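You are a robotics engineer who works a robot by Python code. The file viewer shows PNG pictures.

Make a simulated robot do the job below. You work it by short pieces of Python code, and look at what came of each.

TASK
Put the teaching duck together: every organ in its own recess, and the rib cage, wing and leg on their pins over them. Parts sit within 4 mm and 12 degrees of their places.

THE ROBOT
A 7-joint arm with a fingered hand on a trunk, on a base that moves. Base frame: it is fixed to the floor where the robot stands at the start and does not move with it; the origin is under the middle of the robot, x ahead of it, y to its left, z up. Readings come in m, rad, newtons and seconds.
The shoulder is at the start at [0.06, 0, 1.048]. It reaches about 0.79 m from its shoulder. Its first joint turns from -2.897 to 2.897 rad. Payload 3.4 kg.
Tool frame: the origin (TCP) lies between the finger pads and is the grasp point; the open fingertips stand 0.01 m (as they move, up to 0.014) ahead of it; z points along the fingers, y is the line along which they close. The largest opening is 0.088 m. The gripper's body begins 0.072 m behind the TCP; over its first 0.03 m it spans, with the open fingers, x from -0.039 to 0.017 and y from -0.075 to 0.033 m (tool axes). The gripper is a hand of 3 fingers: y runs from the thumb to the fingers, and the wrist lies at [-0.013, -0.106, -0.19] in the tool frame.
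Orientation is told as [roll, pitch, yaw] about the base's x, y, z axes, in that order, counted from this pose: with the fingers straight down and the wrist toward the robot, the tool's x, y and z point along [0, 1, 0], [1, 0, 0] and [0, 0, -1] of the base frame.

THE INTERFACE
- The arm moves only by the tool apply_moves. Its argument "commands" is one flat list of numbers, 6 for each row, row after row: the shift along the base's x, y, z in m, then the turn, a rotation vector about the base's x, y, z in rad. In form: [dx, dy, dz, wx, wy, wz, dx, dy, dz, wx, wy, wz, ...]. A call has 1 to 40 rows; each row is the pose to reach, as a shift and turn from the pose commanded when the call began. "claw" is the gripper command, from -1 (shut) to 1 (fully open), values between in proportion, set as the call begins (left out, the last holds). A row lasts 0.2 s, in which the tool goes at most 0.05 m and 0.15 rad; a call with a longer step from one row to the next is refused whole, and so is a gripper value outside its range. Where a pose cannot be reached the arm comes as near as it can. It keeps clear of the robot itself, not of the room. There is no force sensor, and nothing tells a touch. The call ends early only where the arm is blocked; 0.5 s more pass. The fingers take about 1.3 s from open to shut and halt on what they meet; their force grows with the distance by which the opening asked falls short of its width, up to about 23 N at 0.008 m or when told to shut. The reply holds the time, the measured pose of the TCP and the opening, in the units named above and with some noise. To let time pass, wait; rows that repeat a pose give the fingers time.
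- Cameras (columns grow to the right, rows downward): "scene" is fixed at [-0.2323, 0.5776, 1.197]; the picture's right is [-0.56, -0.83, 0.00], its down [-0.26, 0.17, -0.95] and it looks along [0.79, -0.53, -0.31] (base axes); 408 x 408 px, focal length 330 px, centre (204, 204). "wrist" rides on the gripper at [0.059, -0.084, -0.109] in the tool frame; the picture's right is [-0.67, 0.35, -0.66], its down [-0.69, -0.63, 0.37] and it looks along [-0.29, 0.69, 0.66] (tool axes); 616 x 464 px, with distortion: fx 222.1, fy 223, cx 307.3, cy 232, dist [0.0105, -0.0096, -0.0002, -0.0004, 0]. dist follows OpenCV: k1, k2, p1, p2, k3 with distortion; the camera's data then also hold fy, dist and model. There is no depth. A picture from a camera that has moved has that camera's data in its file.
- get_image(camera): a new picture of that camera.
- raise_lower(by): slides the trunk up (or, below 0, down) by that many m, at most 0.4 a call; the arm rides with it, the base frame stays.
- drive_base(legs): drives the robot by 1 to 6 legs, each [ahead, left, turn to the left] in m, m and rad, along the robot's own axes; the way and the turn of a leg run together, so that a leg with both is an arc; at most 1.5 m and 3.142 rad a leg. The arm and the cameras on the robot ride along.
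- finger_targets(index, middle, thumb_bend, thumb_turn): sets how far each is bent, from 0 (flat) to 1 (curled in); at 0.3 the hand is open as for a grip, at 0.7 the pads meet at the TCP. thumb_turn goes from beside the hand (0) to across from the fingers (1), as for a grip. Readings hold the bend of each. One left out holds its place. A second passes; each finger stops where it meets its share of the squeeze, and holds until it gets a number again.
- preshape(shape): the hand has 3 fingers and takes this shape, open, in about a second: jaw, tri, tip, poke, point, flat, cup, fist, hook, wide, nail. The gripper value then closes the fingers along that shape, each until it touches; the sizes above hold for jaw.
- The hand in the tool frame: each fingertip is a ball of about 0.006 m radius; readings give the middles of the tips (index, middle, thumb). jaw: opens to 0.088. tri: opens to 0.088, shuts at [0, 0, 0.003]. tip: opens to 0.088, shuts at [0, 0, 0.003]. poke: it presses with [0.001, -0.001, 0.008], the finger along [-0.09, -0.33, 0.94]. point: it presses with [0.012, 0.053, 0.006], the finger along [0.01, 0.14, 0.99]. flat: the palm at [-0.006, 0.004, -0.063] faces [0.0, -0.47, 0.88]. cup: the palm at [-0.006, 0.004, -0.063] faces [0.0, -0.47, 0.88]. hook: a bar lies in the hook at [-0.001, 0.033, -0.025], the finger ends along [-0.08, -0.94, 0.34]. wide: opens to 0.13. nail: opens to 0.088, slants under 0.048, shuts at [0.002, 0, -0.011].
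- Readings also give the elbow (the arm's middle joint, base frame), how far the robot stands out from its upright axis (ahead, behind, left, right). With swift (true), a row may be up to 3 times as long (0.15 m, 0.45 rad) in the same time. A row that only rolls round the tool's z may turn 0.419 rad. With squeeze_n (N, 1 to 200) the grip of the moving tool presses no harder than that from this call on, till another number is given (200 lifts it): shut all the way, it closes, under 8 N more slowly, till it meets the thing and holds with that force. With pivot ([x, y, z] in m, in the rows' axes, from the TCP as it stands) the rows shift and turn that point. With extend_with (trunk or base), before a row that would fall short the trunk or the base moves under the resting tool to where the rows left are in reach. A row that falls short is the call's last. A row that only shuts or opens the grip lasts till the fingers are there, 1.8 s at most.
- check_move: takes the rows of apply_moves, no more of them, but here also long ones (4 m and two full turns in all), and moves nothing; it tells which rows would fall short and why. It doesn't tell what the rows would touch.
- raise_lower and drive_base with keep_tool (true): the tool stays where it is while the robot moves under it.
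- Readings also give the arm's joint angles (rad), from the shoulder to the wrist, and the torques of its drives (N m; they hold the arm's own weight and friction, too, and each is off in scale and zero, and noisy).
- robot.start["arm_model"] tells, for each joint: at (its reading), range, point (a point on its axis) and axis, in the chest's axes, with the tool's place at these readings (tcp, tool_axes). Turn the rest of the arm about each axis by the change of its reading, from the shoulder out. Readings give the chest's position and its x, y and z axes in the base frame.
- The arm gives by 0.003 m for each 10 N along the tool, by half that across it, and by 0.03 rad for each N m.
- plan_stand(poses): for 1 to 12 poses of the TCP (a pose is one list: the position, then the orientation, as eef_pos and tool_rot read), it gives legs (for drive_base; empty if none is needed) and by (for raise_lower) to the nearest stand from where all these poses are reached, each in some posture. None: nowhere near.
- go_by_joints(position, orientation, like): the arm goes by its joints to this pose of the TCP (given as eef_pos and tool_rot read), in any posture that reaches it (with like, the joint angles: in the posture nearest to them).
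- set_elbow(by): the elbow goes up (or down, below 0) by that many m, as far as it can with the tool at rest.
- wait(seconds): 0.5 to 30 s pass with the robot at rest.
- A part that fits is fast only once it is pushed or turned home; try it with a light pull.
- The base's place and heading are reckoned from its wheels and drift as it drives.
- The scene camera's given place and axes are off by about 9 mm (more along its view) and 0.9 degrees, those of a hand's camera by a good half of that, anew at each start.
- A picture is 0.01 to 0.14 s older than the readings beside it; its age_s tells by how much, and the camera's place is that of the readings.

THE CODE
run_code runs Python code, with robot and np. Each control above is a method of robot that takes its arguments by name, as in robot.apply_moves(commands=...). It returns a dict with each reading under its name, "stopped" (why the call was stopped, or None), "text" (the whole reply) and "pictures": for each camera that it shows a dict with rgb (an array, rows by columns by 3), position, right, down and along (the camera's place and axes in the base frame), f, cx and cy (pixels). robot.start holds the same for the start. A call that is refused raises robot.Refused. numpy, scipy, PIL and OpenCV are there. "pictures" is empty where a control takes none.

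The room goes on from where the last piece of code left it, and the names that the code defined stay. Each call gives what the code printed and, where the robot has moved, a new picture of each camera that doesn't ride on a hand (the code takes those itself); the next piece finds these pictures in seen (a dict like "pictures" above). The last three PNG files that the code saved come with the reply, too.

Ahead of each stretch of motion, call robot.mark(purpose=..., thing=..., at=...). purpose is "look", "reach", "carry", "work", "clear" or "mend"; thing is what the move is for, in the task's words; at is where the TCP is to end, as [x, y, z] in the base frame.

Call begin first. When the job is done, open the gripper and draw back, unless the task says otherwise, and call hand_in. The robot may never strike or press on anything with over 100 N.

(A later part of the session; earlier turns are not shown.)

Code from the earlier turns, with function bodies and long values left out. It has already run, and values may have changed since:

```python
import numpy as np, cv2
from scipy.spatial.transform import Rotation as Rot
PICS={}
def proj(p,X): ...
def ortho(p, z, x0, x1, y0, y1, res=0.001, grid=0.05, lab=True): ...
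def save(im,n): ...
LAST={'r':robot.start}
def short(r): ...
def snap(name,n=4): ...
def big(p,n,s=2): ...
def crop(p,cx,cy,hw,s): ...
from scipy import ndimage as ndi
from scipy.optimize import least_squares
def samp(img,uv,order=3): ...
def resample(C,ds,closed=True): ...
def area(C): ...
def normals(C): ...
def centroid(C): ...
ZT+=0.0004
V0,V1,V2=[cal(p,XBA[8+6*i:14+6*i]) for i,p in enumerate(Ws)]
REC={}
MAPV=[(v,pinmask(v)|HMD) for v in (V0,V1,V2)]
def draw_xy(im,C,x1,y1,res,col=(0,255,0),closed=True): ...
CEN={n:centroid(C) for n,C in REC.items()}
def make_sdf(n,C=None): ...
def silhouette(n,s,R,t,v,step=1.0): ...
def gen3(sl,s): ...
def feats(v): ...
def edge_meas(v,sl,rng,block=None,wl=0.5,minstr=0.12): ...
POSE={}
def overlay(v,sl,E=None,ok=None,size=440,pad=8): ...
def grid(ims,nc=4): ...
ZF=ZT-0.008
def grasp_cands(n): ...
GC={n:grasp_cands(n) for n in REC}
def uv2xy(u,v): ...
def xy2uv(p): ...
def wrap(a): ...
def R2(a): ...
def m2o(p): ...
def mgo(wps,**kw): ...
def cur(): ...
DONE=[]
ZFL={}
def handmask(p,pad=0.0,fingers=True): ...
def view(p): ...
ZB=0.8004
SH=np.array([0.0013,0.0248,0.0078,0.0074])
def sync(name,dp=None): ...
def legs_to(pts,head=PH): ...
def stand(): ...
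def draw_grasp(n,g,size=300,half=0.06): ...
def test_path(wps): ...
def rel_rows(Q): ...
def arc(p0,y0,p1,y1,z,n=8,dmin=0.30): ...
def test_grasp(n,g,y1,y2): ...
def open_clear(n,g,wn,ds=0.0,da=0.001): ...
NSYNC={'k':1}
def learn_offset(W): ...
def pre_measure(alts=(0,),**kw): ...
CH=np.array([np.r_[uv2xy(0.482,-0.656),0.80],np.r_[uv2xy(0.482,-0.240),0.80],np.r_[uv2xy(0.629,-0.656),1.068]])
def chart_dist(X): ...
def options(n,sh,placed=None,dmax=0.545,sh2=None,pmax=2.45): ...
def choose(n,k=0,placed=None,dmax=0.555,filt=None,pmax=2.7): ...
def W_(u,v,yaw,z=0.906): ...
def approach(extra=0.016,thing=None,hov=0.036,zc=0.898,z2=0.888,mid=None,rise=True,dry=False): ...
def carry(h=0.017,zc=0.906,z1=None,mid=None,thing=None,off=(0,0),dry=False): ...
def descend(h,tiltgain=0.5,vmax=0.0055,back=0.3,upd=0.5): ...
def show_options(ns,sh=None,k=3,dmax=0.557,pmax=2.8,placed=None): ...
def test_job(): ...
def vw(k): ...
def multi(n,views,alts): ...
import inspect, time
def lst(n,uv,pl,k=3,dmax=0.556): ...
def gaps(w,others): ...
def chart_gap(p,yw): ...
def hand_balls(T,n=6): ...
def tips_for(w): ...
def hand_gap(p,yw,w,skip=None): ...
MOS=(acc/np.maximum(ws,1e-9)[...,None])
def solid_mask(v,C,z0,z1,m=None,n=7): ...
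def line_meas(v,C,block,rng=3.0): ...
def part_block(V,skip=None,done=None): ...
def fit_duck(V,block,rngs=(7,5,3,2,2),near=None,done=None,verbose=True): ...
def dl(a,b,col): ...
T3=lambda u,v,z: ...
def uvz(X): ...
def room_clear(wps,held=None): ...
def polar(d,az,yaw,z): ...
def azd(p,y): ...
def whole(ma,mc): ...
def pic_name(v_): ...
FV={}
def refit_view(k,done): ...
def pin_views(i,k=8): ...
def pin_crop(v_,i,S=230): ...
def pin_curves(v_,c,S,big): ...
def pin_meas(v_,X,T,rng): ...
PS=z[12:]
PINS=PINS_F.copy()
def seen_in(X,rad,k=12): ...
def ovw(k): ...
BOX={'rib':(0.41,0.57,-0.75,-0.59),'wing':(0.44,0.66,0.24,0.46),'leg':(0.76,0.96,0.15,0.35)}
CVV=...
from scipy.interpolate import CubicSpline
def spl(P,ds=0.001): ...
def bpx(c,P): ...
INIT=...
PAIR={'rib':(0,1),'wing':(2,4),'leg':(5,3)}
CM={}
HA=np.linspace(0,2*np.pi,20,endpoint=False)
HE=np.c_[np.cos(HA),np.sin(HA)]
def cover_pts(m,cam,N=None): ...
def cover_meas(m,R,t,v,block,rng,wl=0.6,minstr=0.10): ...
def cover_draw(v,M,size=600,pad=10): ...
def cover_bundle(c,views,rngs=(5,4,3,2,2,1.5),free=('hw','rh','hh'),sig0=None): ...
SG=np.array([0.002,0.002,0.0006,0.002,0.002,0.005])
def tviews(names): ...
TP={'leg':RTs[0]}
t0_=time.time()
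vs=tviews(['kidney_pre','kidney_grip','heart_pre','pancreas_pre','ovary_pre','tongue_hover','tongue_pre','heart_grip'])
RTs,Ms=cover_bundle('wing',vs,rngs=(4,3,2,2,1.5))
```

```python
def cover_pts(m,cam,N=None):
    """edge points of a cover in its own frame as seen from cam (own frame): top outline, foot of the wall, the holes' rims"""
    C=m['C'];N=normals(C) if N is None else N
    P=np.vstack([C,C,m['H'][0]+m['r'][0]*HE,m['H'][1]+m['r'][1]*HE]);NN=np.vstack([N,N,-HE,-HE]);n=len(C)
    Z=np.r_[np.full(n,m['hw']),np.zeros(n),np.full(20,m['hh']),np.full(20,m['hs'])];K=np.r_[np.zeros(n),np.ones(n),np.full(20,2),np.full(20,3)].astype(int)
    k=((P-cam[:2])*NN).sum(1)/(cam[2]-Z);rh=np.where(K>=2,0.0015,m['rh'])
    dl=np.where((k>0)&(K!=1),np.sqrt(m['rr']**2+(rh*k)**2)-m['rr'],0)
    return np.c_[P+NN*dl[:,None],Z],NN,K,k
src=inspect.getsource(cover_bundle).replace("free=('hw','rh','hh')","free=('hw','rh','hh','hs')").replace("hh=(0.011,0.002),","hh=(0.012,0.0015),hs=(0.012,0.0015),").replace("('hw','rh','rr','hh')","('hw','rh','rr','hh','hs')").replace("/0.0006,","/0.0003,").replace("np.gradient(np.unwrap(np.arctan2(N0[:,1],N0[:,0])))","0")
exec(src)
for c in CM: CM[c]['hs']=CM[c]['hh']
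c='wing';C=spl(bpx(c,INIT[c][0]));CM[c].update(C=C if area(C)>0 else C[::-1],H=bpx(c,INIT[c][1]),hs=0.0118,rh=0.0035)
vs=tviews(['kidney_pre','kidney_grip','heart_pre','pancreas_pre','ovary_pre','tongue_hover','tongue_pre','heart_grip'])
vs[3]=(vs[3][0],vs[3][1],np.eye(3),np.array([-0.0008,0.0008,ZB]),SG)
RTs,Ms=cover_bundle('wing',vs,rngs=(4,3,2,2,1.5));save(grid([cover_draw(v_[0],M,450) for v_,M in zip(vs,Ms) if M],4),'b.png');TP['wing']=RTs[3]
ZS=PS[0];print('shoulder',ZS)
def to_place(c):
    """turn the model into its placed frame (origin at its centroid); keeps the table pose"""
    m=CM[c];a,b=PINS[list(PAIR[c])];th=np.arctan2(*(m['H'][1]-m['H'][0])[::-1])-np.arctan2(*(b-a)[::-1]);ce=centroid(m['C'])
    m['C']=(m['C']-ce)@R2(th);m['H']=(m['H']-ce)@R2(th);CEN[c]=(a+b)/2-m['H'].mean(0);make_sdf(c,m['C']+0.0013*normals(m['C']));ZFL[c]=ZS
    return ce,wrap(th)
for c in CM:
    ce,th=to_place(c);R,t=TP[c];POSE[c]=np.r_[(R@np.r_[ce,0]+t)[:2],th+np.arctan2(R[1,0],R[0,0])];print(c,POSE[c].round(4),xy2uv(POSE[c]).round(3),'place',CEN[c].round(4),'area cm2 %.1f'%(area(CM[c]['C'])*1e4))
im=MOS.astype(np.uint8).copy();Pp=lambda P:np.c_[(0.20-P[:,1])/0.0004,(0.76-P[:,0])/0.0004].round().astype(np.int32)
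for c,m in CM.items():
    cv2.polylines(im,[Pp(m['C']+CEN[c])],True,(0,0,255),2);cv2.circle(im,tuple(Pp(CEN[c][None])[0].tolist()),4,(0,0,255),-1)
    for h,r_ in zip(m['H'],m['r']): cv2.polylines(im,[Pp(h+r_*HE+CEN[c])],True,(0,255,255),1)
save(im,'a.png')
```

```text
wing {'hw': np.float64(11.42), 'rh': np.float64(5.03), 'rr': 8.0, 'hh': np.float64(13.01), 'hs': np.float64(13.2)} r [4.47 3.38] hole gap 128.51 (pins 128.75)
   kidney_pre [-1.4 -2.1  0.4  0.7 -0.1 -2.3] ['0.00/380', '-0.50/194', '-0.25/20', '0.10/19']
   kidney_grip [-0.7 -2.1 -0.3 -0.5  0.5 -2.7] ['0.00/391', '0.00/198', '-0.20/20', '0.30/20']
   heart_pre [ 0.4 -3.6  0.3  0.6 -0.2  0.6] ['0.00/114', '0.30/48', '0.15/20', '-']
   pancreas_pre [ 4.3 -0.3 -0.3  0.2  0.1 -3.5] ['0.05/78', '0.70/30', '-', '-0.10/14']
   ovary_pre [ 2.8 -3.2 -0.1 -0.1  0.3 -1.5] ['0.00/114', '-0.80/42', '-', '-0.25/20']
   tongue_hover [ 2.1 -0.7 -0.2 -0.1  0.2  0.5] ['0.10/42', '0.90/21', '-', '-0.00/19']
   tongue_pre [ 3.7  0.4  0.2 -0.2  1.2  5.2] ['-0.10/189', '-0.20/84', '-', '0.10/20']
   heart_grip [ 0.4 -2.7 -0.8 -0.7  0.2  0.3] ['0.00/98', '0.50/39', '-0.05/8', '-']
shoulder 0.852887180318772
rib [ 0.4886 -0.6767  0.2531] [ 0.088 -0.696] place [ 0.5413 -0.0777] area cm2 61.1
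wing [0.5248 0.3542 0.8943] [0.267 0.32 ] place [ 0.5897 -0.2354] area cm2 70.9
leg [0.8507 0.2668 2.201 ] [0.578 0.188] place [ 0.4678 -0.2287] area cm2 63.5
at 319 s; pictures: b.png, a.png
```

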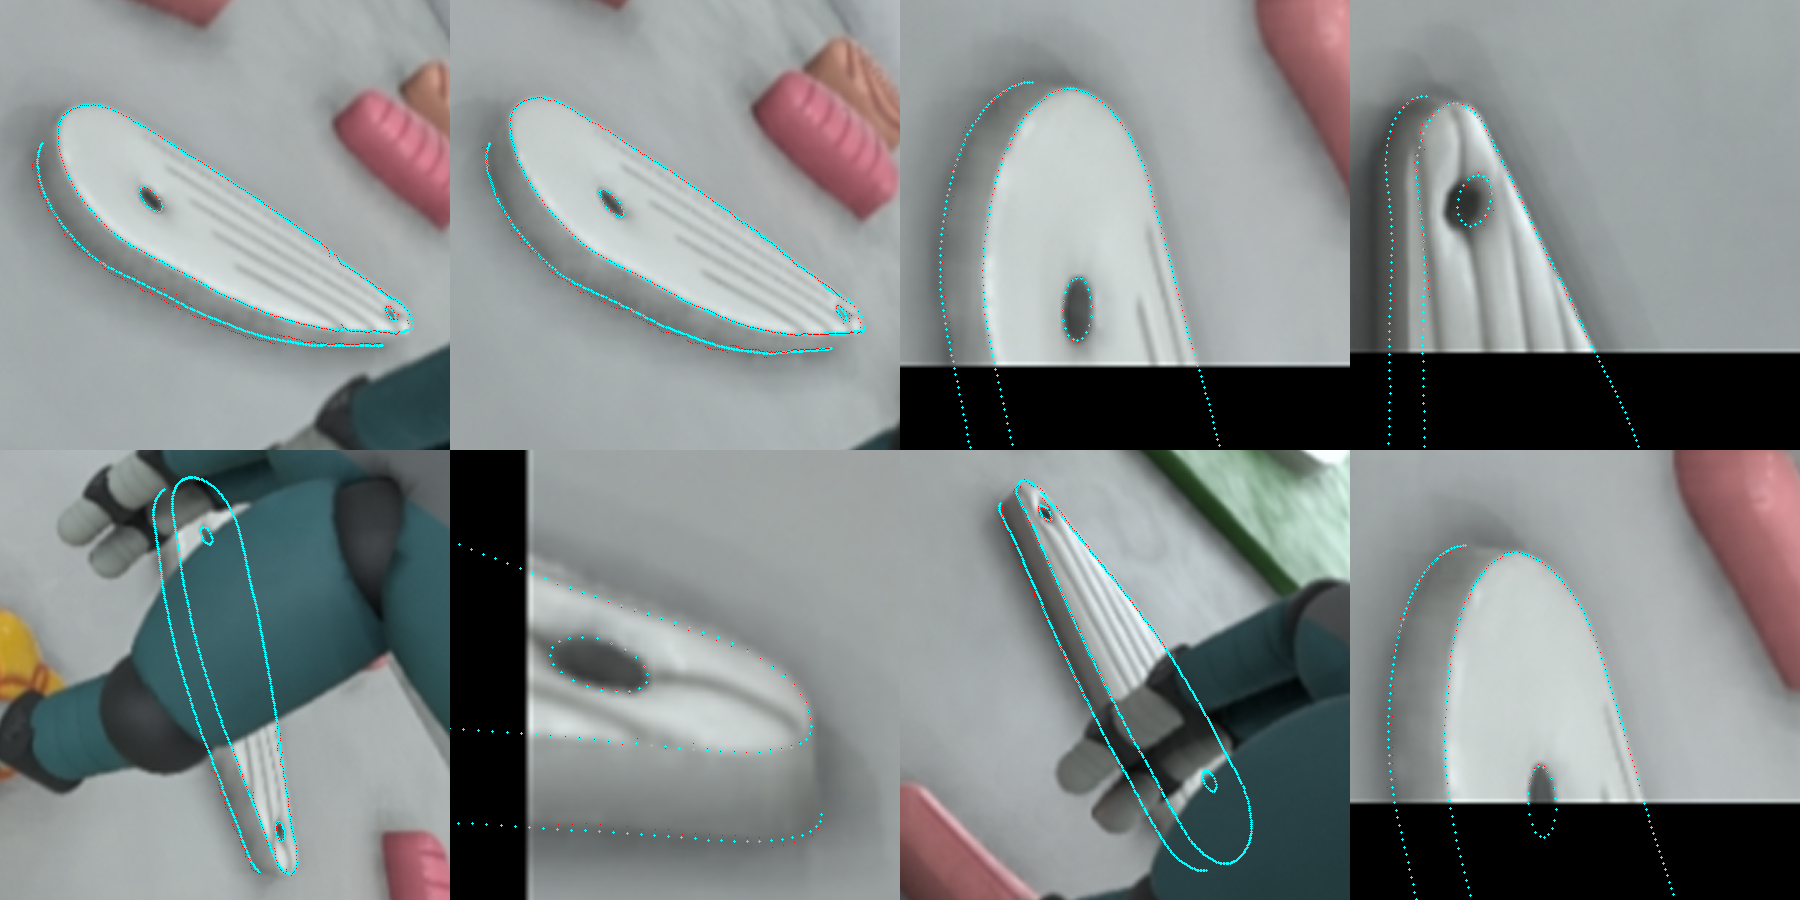

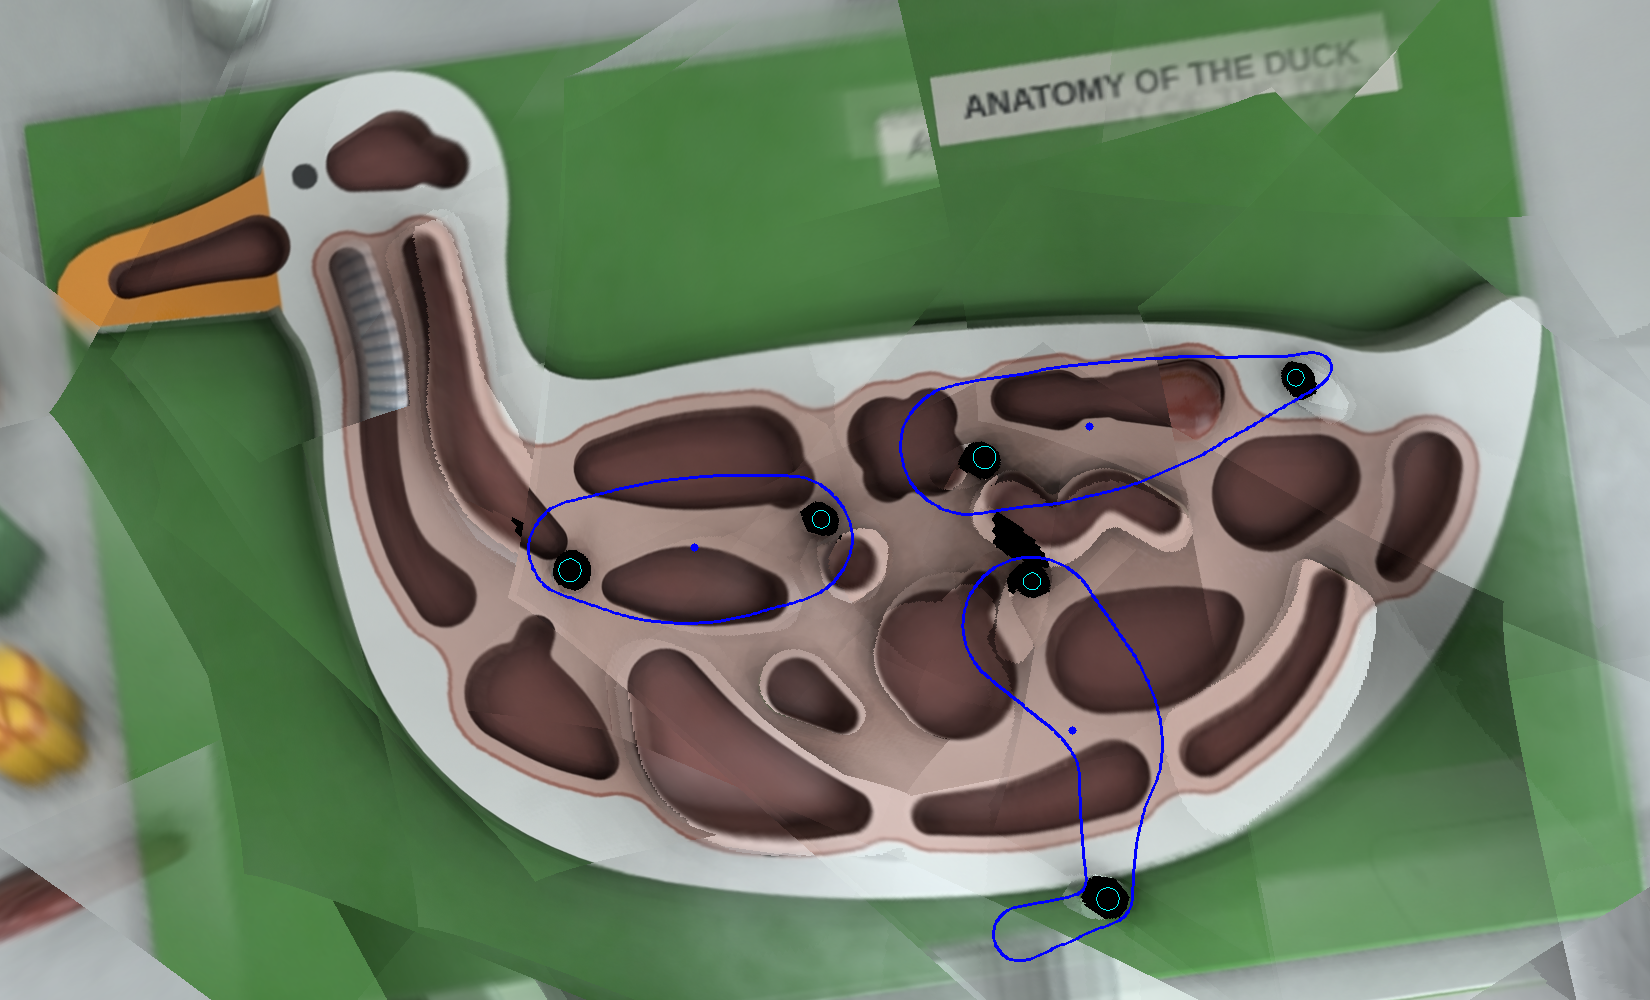

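```python
def cover_cands(c):
    REC[c]=CM[c]['C']
    try: L=grasp_cands(c)
    finally: del REC[c]
    for g in L:
        B=g['balls']+CEN[c];g['cl']={'pin':np.linalg.norm(B[:,None]-PINS[None],axis=2).min()-0.0135}
    return L
for c in CM: GC[c]=cover_cands(c);print(c,len(GC[c]))
def draw_cgrasp(c,g,size=360,half=0.105):
    res=2*half/size;im=np.full((size,size,3),255,np.uint8);x1,y1=CEN[c]+half;Pp=lambda p:(int(round((y1-p[1])/res)),int(round((x1-p[0])/res)))
    for k,m in CM.items(): draw_xy(im,m['C']+CEN[k],x1,y1,res,(200,0,0) if k==c else (150,150,150))
    for p in PINS: cv2.circle(im,Pp(p),int(0.004/res),(90,90,90),-1)
    for b,col in zip(g['balls'],((0,0,255),(0,150,255),(0,160,0))): cv2.circle(im,Pp(b+CEN[c]),int(0.006/res),col,1)
    cv2.circle(im,Pp(CEN[c]),2,(200,0,0),-1);cv2.putText(im,'al %.2f c %.1f s %.3f'%(g['al'],g['cost'],g['s']),(3,14),0,0.5,(0,0,0),1);return im
ims=[]
for c,uvs in (('rib',[(-0.21,-0.25),(-0.21,-0.30),(-0.25,-0.30),(-0.21,-0.35)]),('wing',[(-0.08,0.05),(-0.10,0.0),(-0.08,0.10)]),('leg',[(-0.08,0.05),(-0.10,0.0),(-0.08,0.10)])):
    for j,uv in enumerate(uvs):
        L=lst(c,uv,DONE,k=3)
        if j==0: ims+=[draw_cgrasp(c,x[1]) for x in L]+[np.zeros((360,360,3),np.uint8)]*(3-len(L))
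save(grid(ims,3),'a.png')
```

```text
rib 267
wing 273
leg 97
(-0.21, -0.25) rib cost 1.5 (0.1) al 0.07 w 0.058 yaws 0.32 0.07 wrist 0.496 0.297 clear 0.0360
(-0.21, -0.25) rib cost 5.5 (0.1) al 3.21 w 0.058 yaws -2.82 3.21 wrist 0.536 0.499 clear 0.0393
(-0.21, -0.25) rib cost 9.1 (3.6) al 3.00 w 0.059 yaws -3.03 3.00 wrist 0.550 0.494 clear 0.0275
(-0.21, -0.3) rib cost 1.5 (0.1) al 0.07 w 0.058 yaws 0.32 0.07 wrist 0.448 0.322 clear 0.0360
(-0.21, -0.3) rib cost 5.4 (0.1) al 3.21 w 0.058 yaws -2.82 3.21 wrist 0.498 0.515 clear 0.0393
(-0.21, -0.3) rib cost 9.1 (3.6) al 3.00 w 0.059 yaws -3.03 3.00 wrist 0.512 0.509 clear 0.0275
(-0.25, -0.3) rib cost 1.4 (0.1) al 0.07 w 0.058 yaws 0.32 0.07 wrist 0.462 0.356 clear 0.0360
(-0.25, -0.3) rib cost 5.6 (0.1) al 3.21 w 0.058 yaws -2.82 3.21 wrist 0.526 0.553 clear 0.0393
(-0.25, -0.3) rib cost 9.2 (3.6) al 3.00 w 0.059 yaws -3.03 3.00 wrist 0.539 0.547 clear 0.0275
(-0.21, -0.35) rib cost 1.5 (0.1) al 0.07 w 0.058 yaws 0.32 0.07 wrist 0.401 0.353 clear 0.0360
(-0.21, -0.35) rib cost 5.4 (0.1) al 3.21 w 0.058 yaws -2.82 3.21 wrist 0.462 0.536 clear 0.0393
(-0.21, -0.35) rib cost 9.0 (3.6) al 3.00 w 0.059 yaws -3.03 3.00 wrist 0.476 0.529 clear 0.0275
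(-0.08, 0.05) wing cost 1.6 (0.6) al 0.14 w 0.052 yaws 1.03 0.14 wrist 0.290 0.372 clear 0.0265
(-0.08, 0.05) wing cost 7.9 (3.9) al 3.49 w 0.053 yaws -1.90 -2.79 wrist 0.490 0.467 clear 0.0231
(-0.1, 0.0) wing cost 1.6 (0.6) al 0.14 w 0.052 yaws 1.03 0.14 wrist 0.338 0.338 clear 0.0265
(-0.08, 0.1) wing cost 1.6 (0.6) al 0.14 w 0.052 yaws 1.03 0.14 wrist 0.263 0.418 clear 0.0265
(-0.08, 0.1) wing cost 5.5 (1.6) al 3.42 w 0.052 yaws -1.97 -2.86 wrist 0.456 0.505 clear 0.0212
at 319 s; pictures: a.png
```

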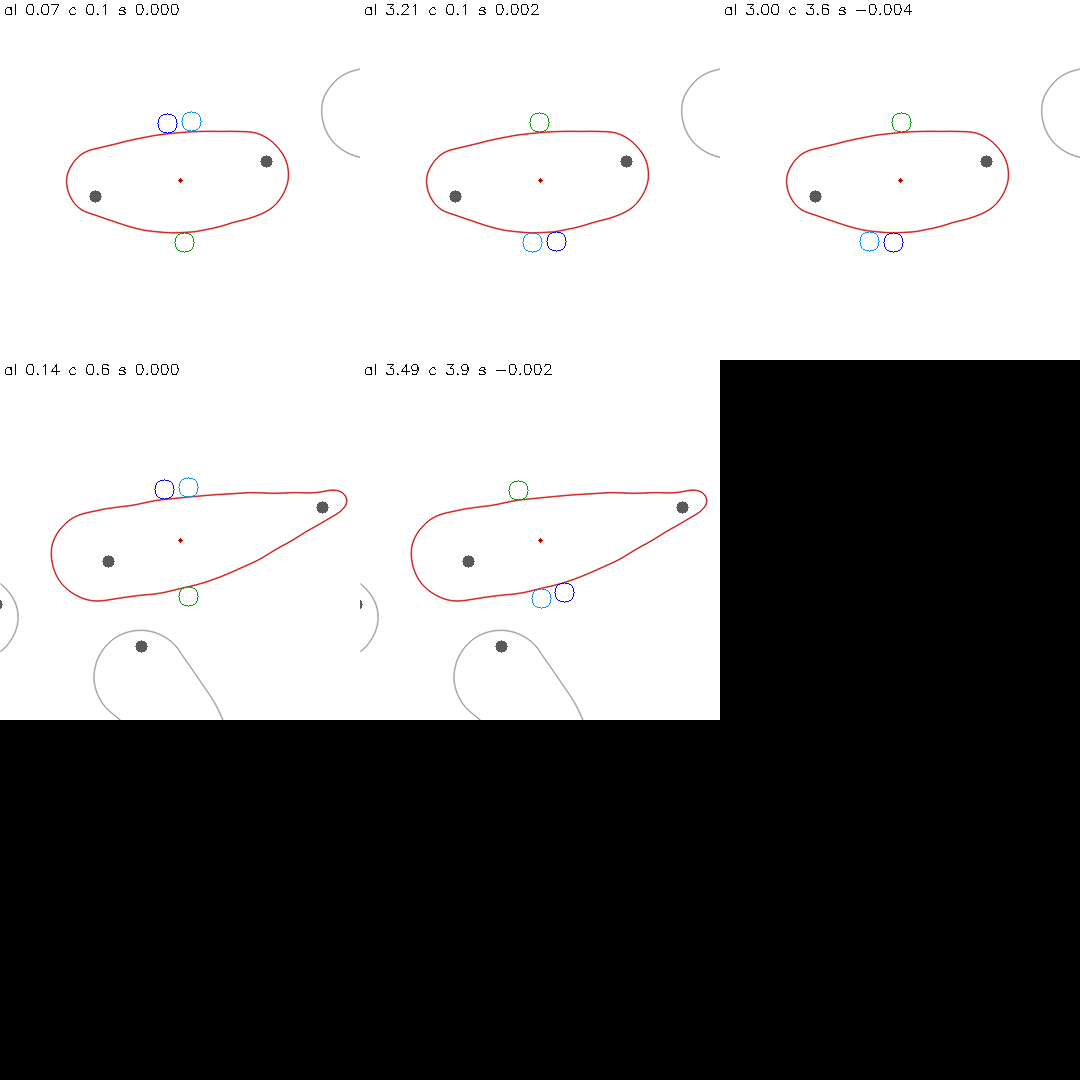

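```python
L=sorted(GC['leg'],key=lambda g:g['cost']+(np.linalg.norm(g['c'])/0.02)**2);pick=[]
for g in L:
    if all(abs(wrap(g['al']-p['al']))>0.12 or abs(g['s']-p['s'])>0.007 for p in pick): pick.append(g)
for g in pick[:10]: print('al %.2f s %.3f w %.3f cost %.1f c'%(g['al'],g['s'],g['w'],g['cost']),g['c'].round(4),np.round(g['ns'],2),'dif %.4f'%g['dif'],'pick yaw %.2f'%wrap(g['al']+POSE['leg'][2]))
save(grid([draw_cgrasp('leg',g) for g in pick[:10]],5),'a.png')
best=[]
for u in np.arange(-0.11,-0.029,0.01):
    for v in np.arange(0.02,0.151,0.01):
        sh=uv2xy(u+0.061,v);os_=[options(n,sh,DONE,dmax=0.552,pmax=2.75) for n in('wing','leg')]
        if all(os_): best.append((sum(o[0][0] for o in os_),u,v,[('%.1f al %.2f s %.3f d %.3f %.3f'%(o[0][0],o[0][1]['al'],o[0][1]['s'],o[0][4],o[0][5])) for o in os_]))
best.sort(key=lambda b:b[0])
for b in best[:16]: print('%.1f u %.2f v %.2f'%b[:3],b[3])
```

```text
al 2.37 s -0.004 w 0.045 cost 2.5 c [ 0.015  -0.0089] [-0.14  0.1   0.21] dif -0.0003 pick yaw -1.71
al 2.23 s 0.002 w 0.042 cost 3.2 c [ 0.0079 -0.0133] [-0.17  0.22  0.22] dif -0.0010 pick yaw -1.85
al 2.09 s 0.008 w 0.040 cost 4.0 c [ 0.0004 -0.0167] [-0.39  0.27  0.23] dif -0.0005 pick yaw -1.99
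al 1.95 s 0.012 w 0.038 cost 4.3 c [-0.0056 -0.0181] [-0.35  0.35  0.23] dif -0.0008 pick yaw -2.13
al 2.37 s -0.012 w 0.046 cost 4.3 c [ 0.021  -0.0036] [0.06 0.07 0.2 ] dif -0.0013 pick yaw -1.71
al 5.38 s 0.016 w 0.047 cost 4.8 c [ 0.0219 -0.002 ] [-0.06 -0.11 -0.22] dif 0.0008 pick yaw 1.29
al 5.38 s 0.004 w 0.042 cost 5.5 c [ 0.0128 -0.0099] [-0.08 -0.25 -0.17] dif 0.0023 pick yaw 1.29
al 2.23 s -0.006 w 0.044 cost 6.0 c [ 0.0143 -0.0086] [0.09 0.23 0.12] dif -0.0028 pick yaw -1.85
al 5.24 s 0.000 w 0.040 cost 6.3 c [ 0.0075 -0.013 ] [-0.07 -0.24 -0.24] dif 0.0020 pick yaw 1.15
al 1.82 s 0.016 w 0.036 cost 6.5 c [-0.0118 -0.0187] [-0.23  0.41  0.26] dif -0.0008 pick yaw -2.27
at 319 s; pictures: a.png
```

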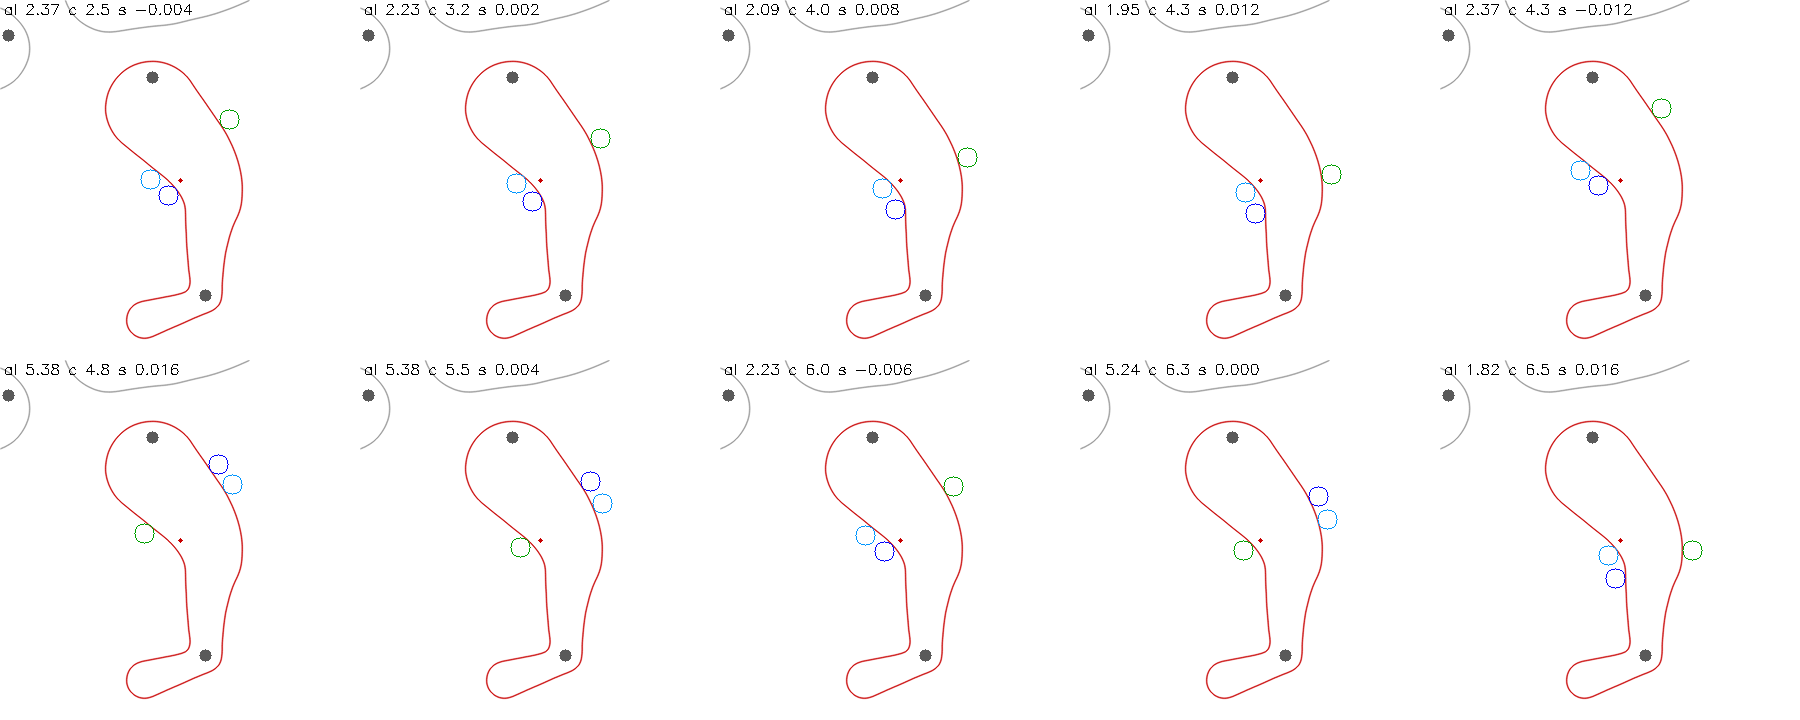

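```python
p0,e0=cur();tgt=(-0.215,-0.235);d=uv2xy(*tgt)-uv2xy(*stand()[0])
print(lst('rib',tgt,DONE,k=1) and '',xy2uv(p0[:2]+d),room_clear([(p0+[0,0,0.065],e0),(p0+np.r_[d,0.065],e0)]))
mgo([(p0+[0,0,0.065],e0)],vmax=0.03,vend=0.01)
W=snap('organs_done')
robot.mark(purpose='reach',thing='rib cage',at=m2o(np.r_[POSE['rib'][:2],ZB+0.0115]).tolist())
r=robot.drive_base(legs=legs_to([tgt]));LAST['r']=r;print(short(r),r['stopped'])
W=sync('drive6');NSYNC['k']=1;print(stand());big(W,'a.png');big(PICS['organs_done'],'b.png')
```

```text
(-0.215, -0.235) rib cost 1.5 (0.1) al 0.07 w 0.058 yaws 0.32 0.07 wrist 0.512 0.295 clear 0.0360
 [-0.0329 -0.6111] {'chart': 326, 'by': 0, 'wall': 541, 'console': 828}
4 rows t=320.5 pos=[0.4427, -0.2196, 0.9078] rot=[-0.006, -0.008, 0.275] w=0.0277 stopped=None q=[1.257, 0.613, -0.323, 1.838, -2.147, -1.082, 0.803] err [-0.5376  0.2462 -0.1136]
t=323.0 pos=[0.3529, -0.6113, 0.908] rot=[-0.006, -0.008, 0.273] w=0.0277 stopped=None q=[1.257, 0.614, -0.323, 1.834, -2.149, -1.084, 0.805] None
(array([-0.2164, -0.2356]), np.float64(0.1376), 1.1098)
at 323 s; pictures: scene, a.png, b.png
```

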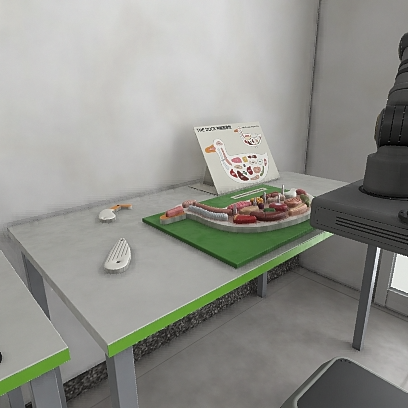

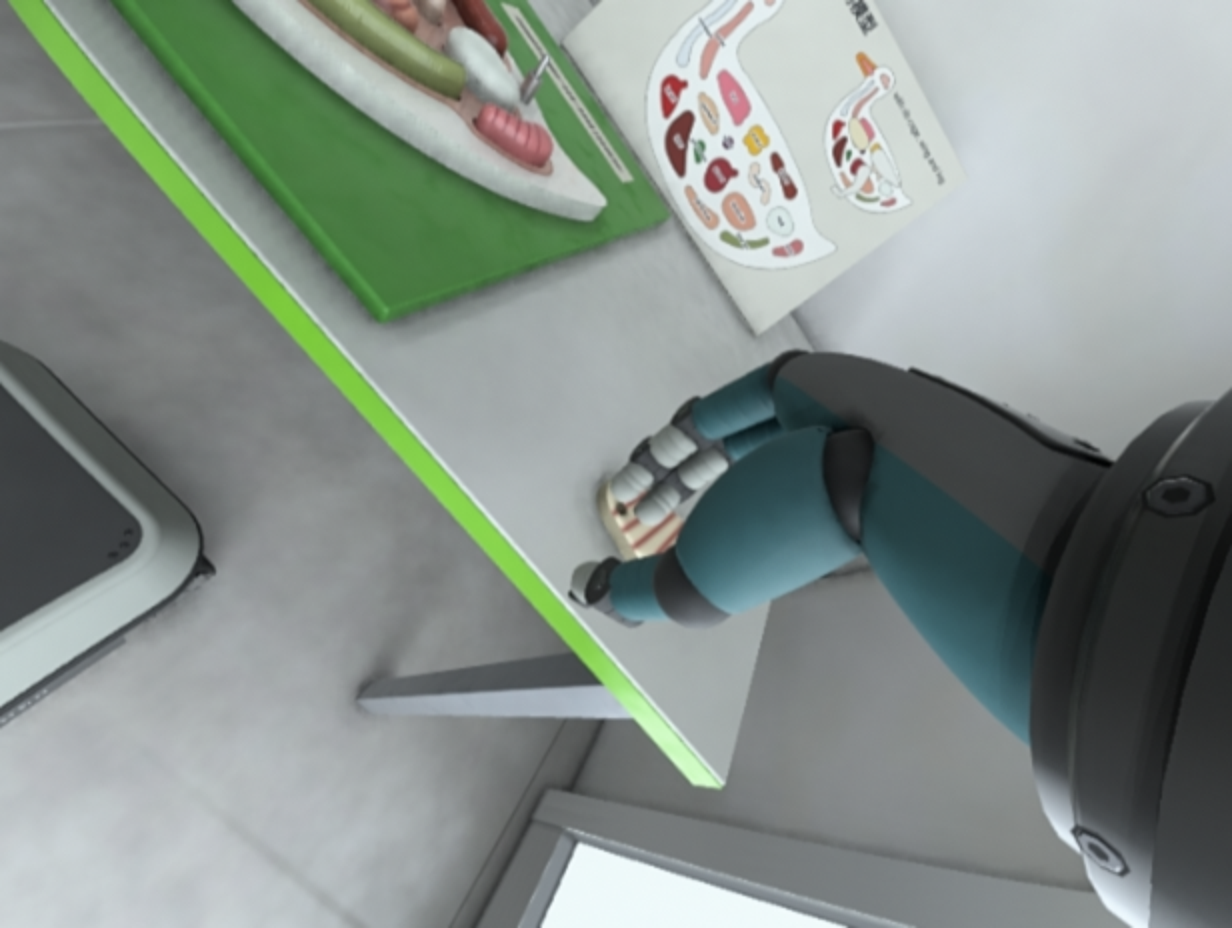

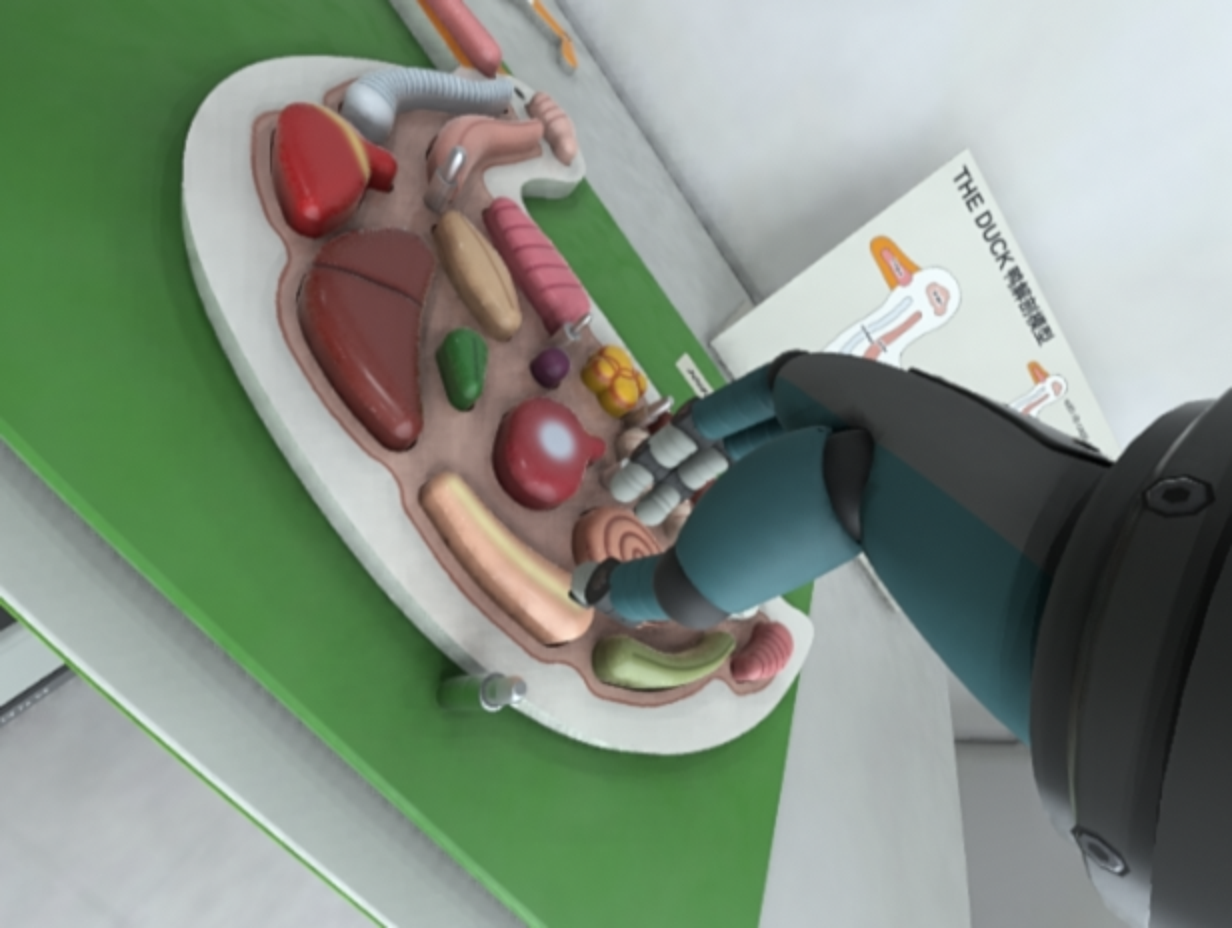

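```python
import io,contextlib
FV['organs_done']=refit_view('organs_done',list(DONE));FV['pancreas_hover']=[v_ for v_,_ in MAPV if pic_name(v_)=='pancreas_hover'][0]
ims=[]
for n,k in [('heart','organs_done'),('liver','organs_done'),('trachea','lung_rel'),('esoph','lung_rel'),('stomach','organs_done'),('lung','organs_done'),('gall','organs_done'),('spleen','organs_done'),('ovary','organs_done'),('gizzard','organs_done'),('pancreas','organs_done'),('cecum','intestine_rel'),('cloaca','intestine_rel'),('egg','intestine_rel'),('oviduct','intestine_rel'),('kidney','drive5'),('intestine','organs_done'),('tongue','lung_rel'),('brain','lung_rel')]:
    v_=FV[k];d=np.zeros(6);sig=np.array([0.001,0.001,0.002,0.03,0.03,0.02]);t0=np.r_[CEN[n],ZF]
    try:
        for rng in (3,2,1.5,1.5):
            sl=silhouette(n,SH,Rot.from_rotvec(d[3:]).as_matrix(),t0+d[:3],v_);X=gen3(sl,SH);E,ok,w=edge_meas(v_,sl,rng,v_['hm'],0.5);ok&=X[:,2]>0.012
            def f(z):
                r=(((proj(v_,X@Rot.from_rotvec(z[3:]).as_matrix().T+t0+z[:3])-E)*sl['n']).sum(1)*w)[ok]/0.5;return np.r_[np.sign(r)*np.sqrt(np.log1p(r*r))*0.5,z/sig]
            d=least_squares(f,d,x_scale=[0.001]*3+[0.02]*3).x
        print('%-10s'%n,'mm',(d[:3]*1000).round(1),'deg',np.degrees(d[3:]).round(1),ok.sum())
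        im=overlay(v_,silhouette(n,SH,np.eye(3),t0,v_),E,ok,360,pad=6);cv2.putText(im,n,(2,14),0,0.5,(255,255,0),1);ims.append(im)
    except Exception as e: print(n,e)
save(grid(ims,5),'a.png')
```

```text
heart      mm [ 0.4  0.2 -0.6] deg [0.3 0.5 0.2] 96
liver      mm [-0.5  0.6 -0.8] deg [-0.5  0.3  0.5] 174
trachea    mm [-0.6 -0.7  1.5] deg [-0.6 -0.1  0.7] 310
esoph      mm [ 0.2 -1.2  1.1] deg [-0.5 -0.2 -0.3] 219
stomach    mm [ 0.7 -0.2 -0. ] deg [ 0.4  0.  -1.5] 91
lung       mm [ 0.7 -0.4 -0. ] deg [-1.6 -0.5 -1. ] 105
gall       mm [-0.2  0.6 -0.1] deg [-0.2 -0.5  0.1] 63
spleen     mm [-0.1  0.3 -0.8] deg [-0.3 -0.2 -0. ] 36
ovary      mm [ 0.   0.3 -1.5] deg [ 0.1 -0.1 -0.2] 60
gizzard    mm [ 0.2 -0.4 -0.8] deg [ 0.1 -0.3  0.3] 100
pancreas   mm [0.5 0.2 0.5] deg [-0.6  0.3  0.4] 120
cecum      mm [0.1 0.7 0.9] deg [-0.8  0.9 -0.4] 160
cloaca     mm [ 0.3 -0.6 -0.1] deg [-0.   0.1 -0.3] 181
egg        mm [-0.3 -0.1  0.6] deg [-1.7  1.1  0. ] 332
oviduct    mm [-0.4 -0.9  1.7] deg [-0.9 -0.9  0.8] 223
kidney     mm [-0.4  0.7  0.9] deg [ 0.7 -0.1 -0.8] 235
intestine  mm [-0.1 -0.8  0.2] deg [ 0.6 -0.2  0.1] 17
tongue     mm [0.1 0.  1. ] deg [0.4 0.2 0. ] 57
brain      mm [ 0.2 -0.3 -0.2] deg [ 0.2 -0.1 -0.4] 95
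at 323 s; pictures: a.png
```

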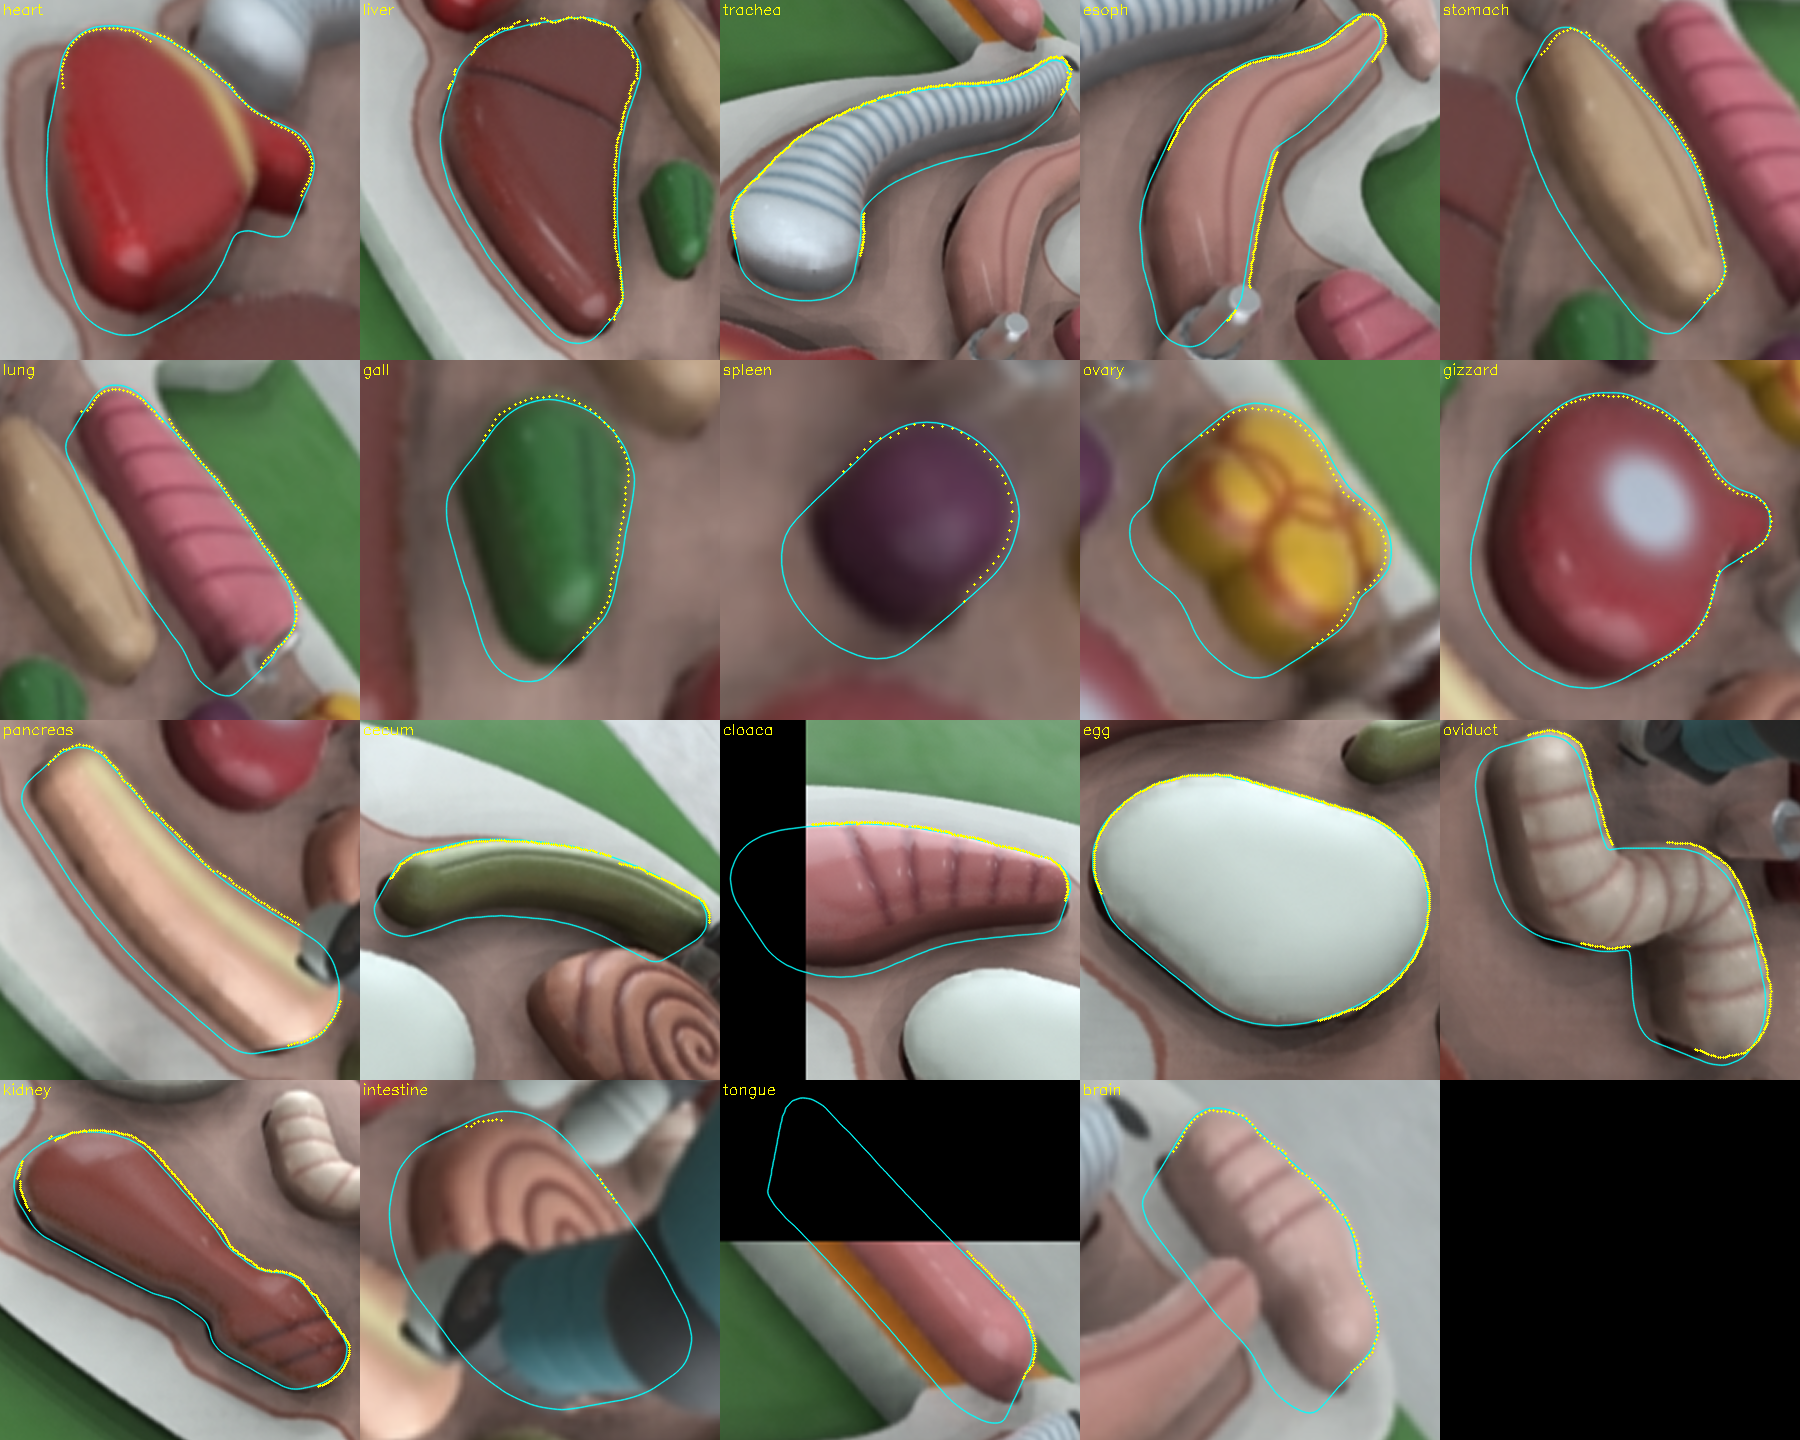

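```python
C=REC['spleen']-CEN['spleen'];a=np.arctan2(C[:,1],C[:,0]);rad=np.linalg.norm(C,axis=1)
A=np.c_[np.ones_like(a),np.cos(a),np.sin(a),np.cos(2*a),np.sin(2*a),np.cos(3*a),np.sin(3*a)];print('rim harmonics mm',(np.linalg.lstsq(A,rad,rcond=None)[0]*1000).round(2))
ims=[]
for k in ['W0','W1','spleen_hover']:
    im=ortho(FV[k],ZT,CEN['spleen'][0]-0.02,CEN['spleen'][0]+0.02,CEN['spleen'][1]-0.02,CEN['spleen'][1]+0.02,res=0.0001,grid=0);ims.append(cv2.resize(im,(400,400)))
for k in ['lung_rel','ovary_rel','gizzard_rel','oviduct_rel','gall_rel','stomach_rel','drive5','intestine_rel']:
    v_=FV[k];u=np.ravel(proj(v_,np.r_[CEN['spleen'],0.842][None]));d=np.linalg.norm(v_['position']-np.r_[CEN['spleen'],0.842]);hw=222*0.024/d;im=cv2.resize(crop(v_,u[0],u[1],hw,200/hw),(400,400));im=(255*np.clip(im/170.,0,1)**0.7).astype(np.uint8);cv2.putText(im,k,(2,14),0,0.5,(255,255,0),1);ims.append(im)
v_=FV['stomach_hover'];a_,b_=np.meshgrid(np.linspace(0.75,0.25,400),np.linspace(0.6,0.0,400));X=CH[0]+a_[...,None]*(CH[1]-CH[0])+b_[...,None]*(CH[2]-CH[0]);uv=proj(V2,X).astype(np.float32);ims.append(cv2.remap(V2['rgb'],uv[...,0],uv[...,1],cv2.INTER_CUBIC))
save(grid(ims,4),'a.png')
```

```text
rim harmonics mm [11.16 -0.    0.    0.03  0.03  0.02 -0.07]
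at 323 s; pictures: a.png
```

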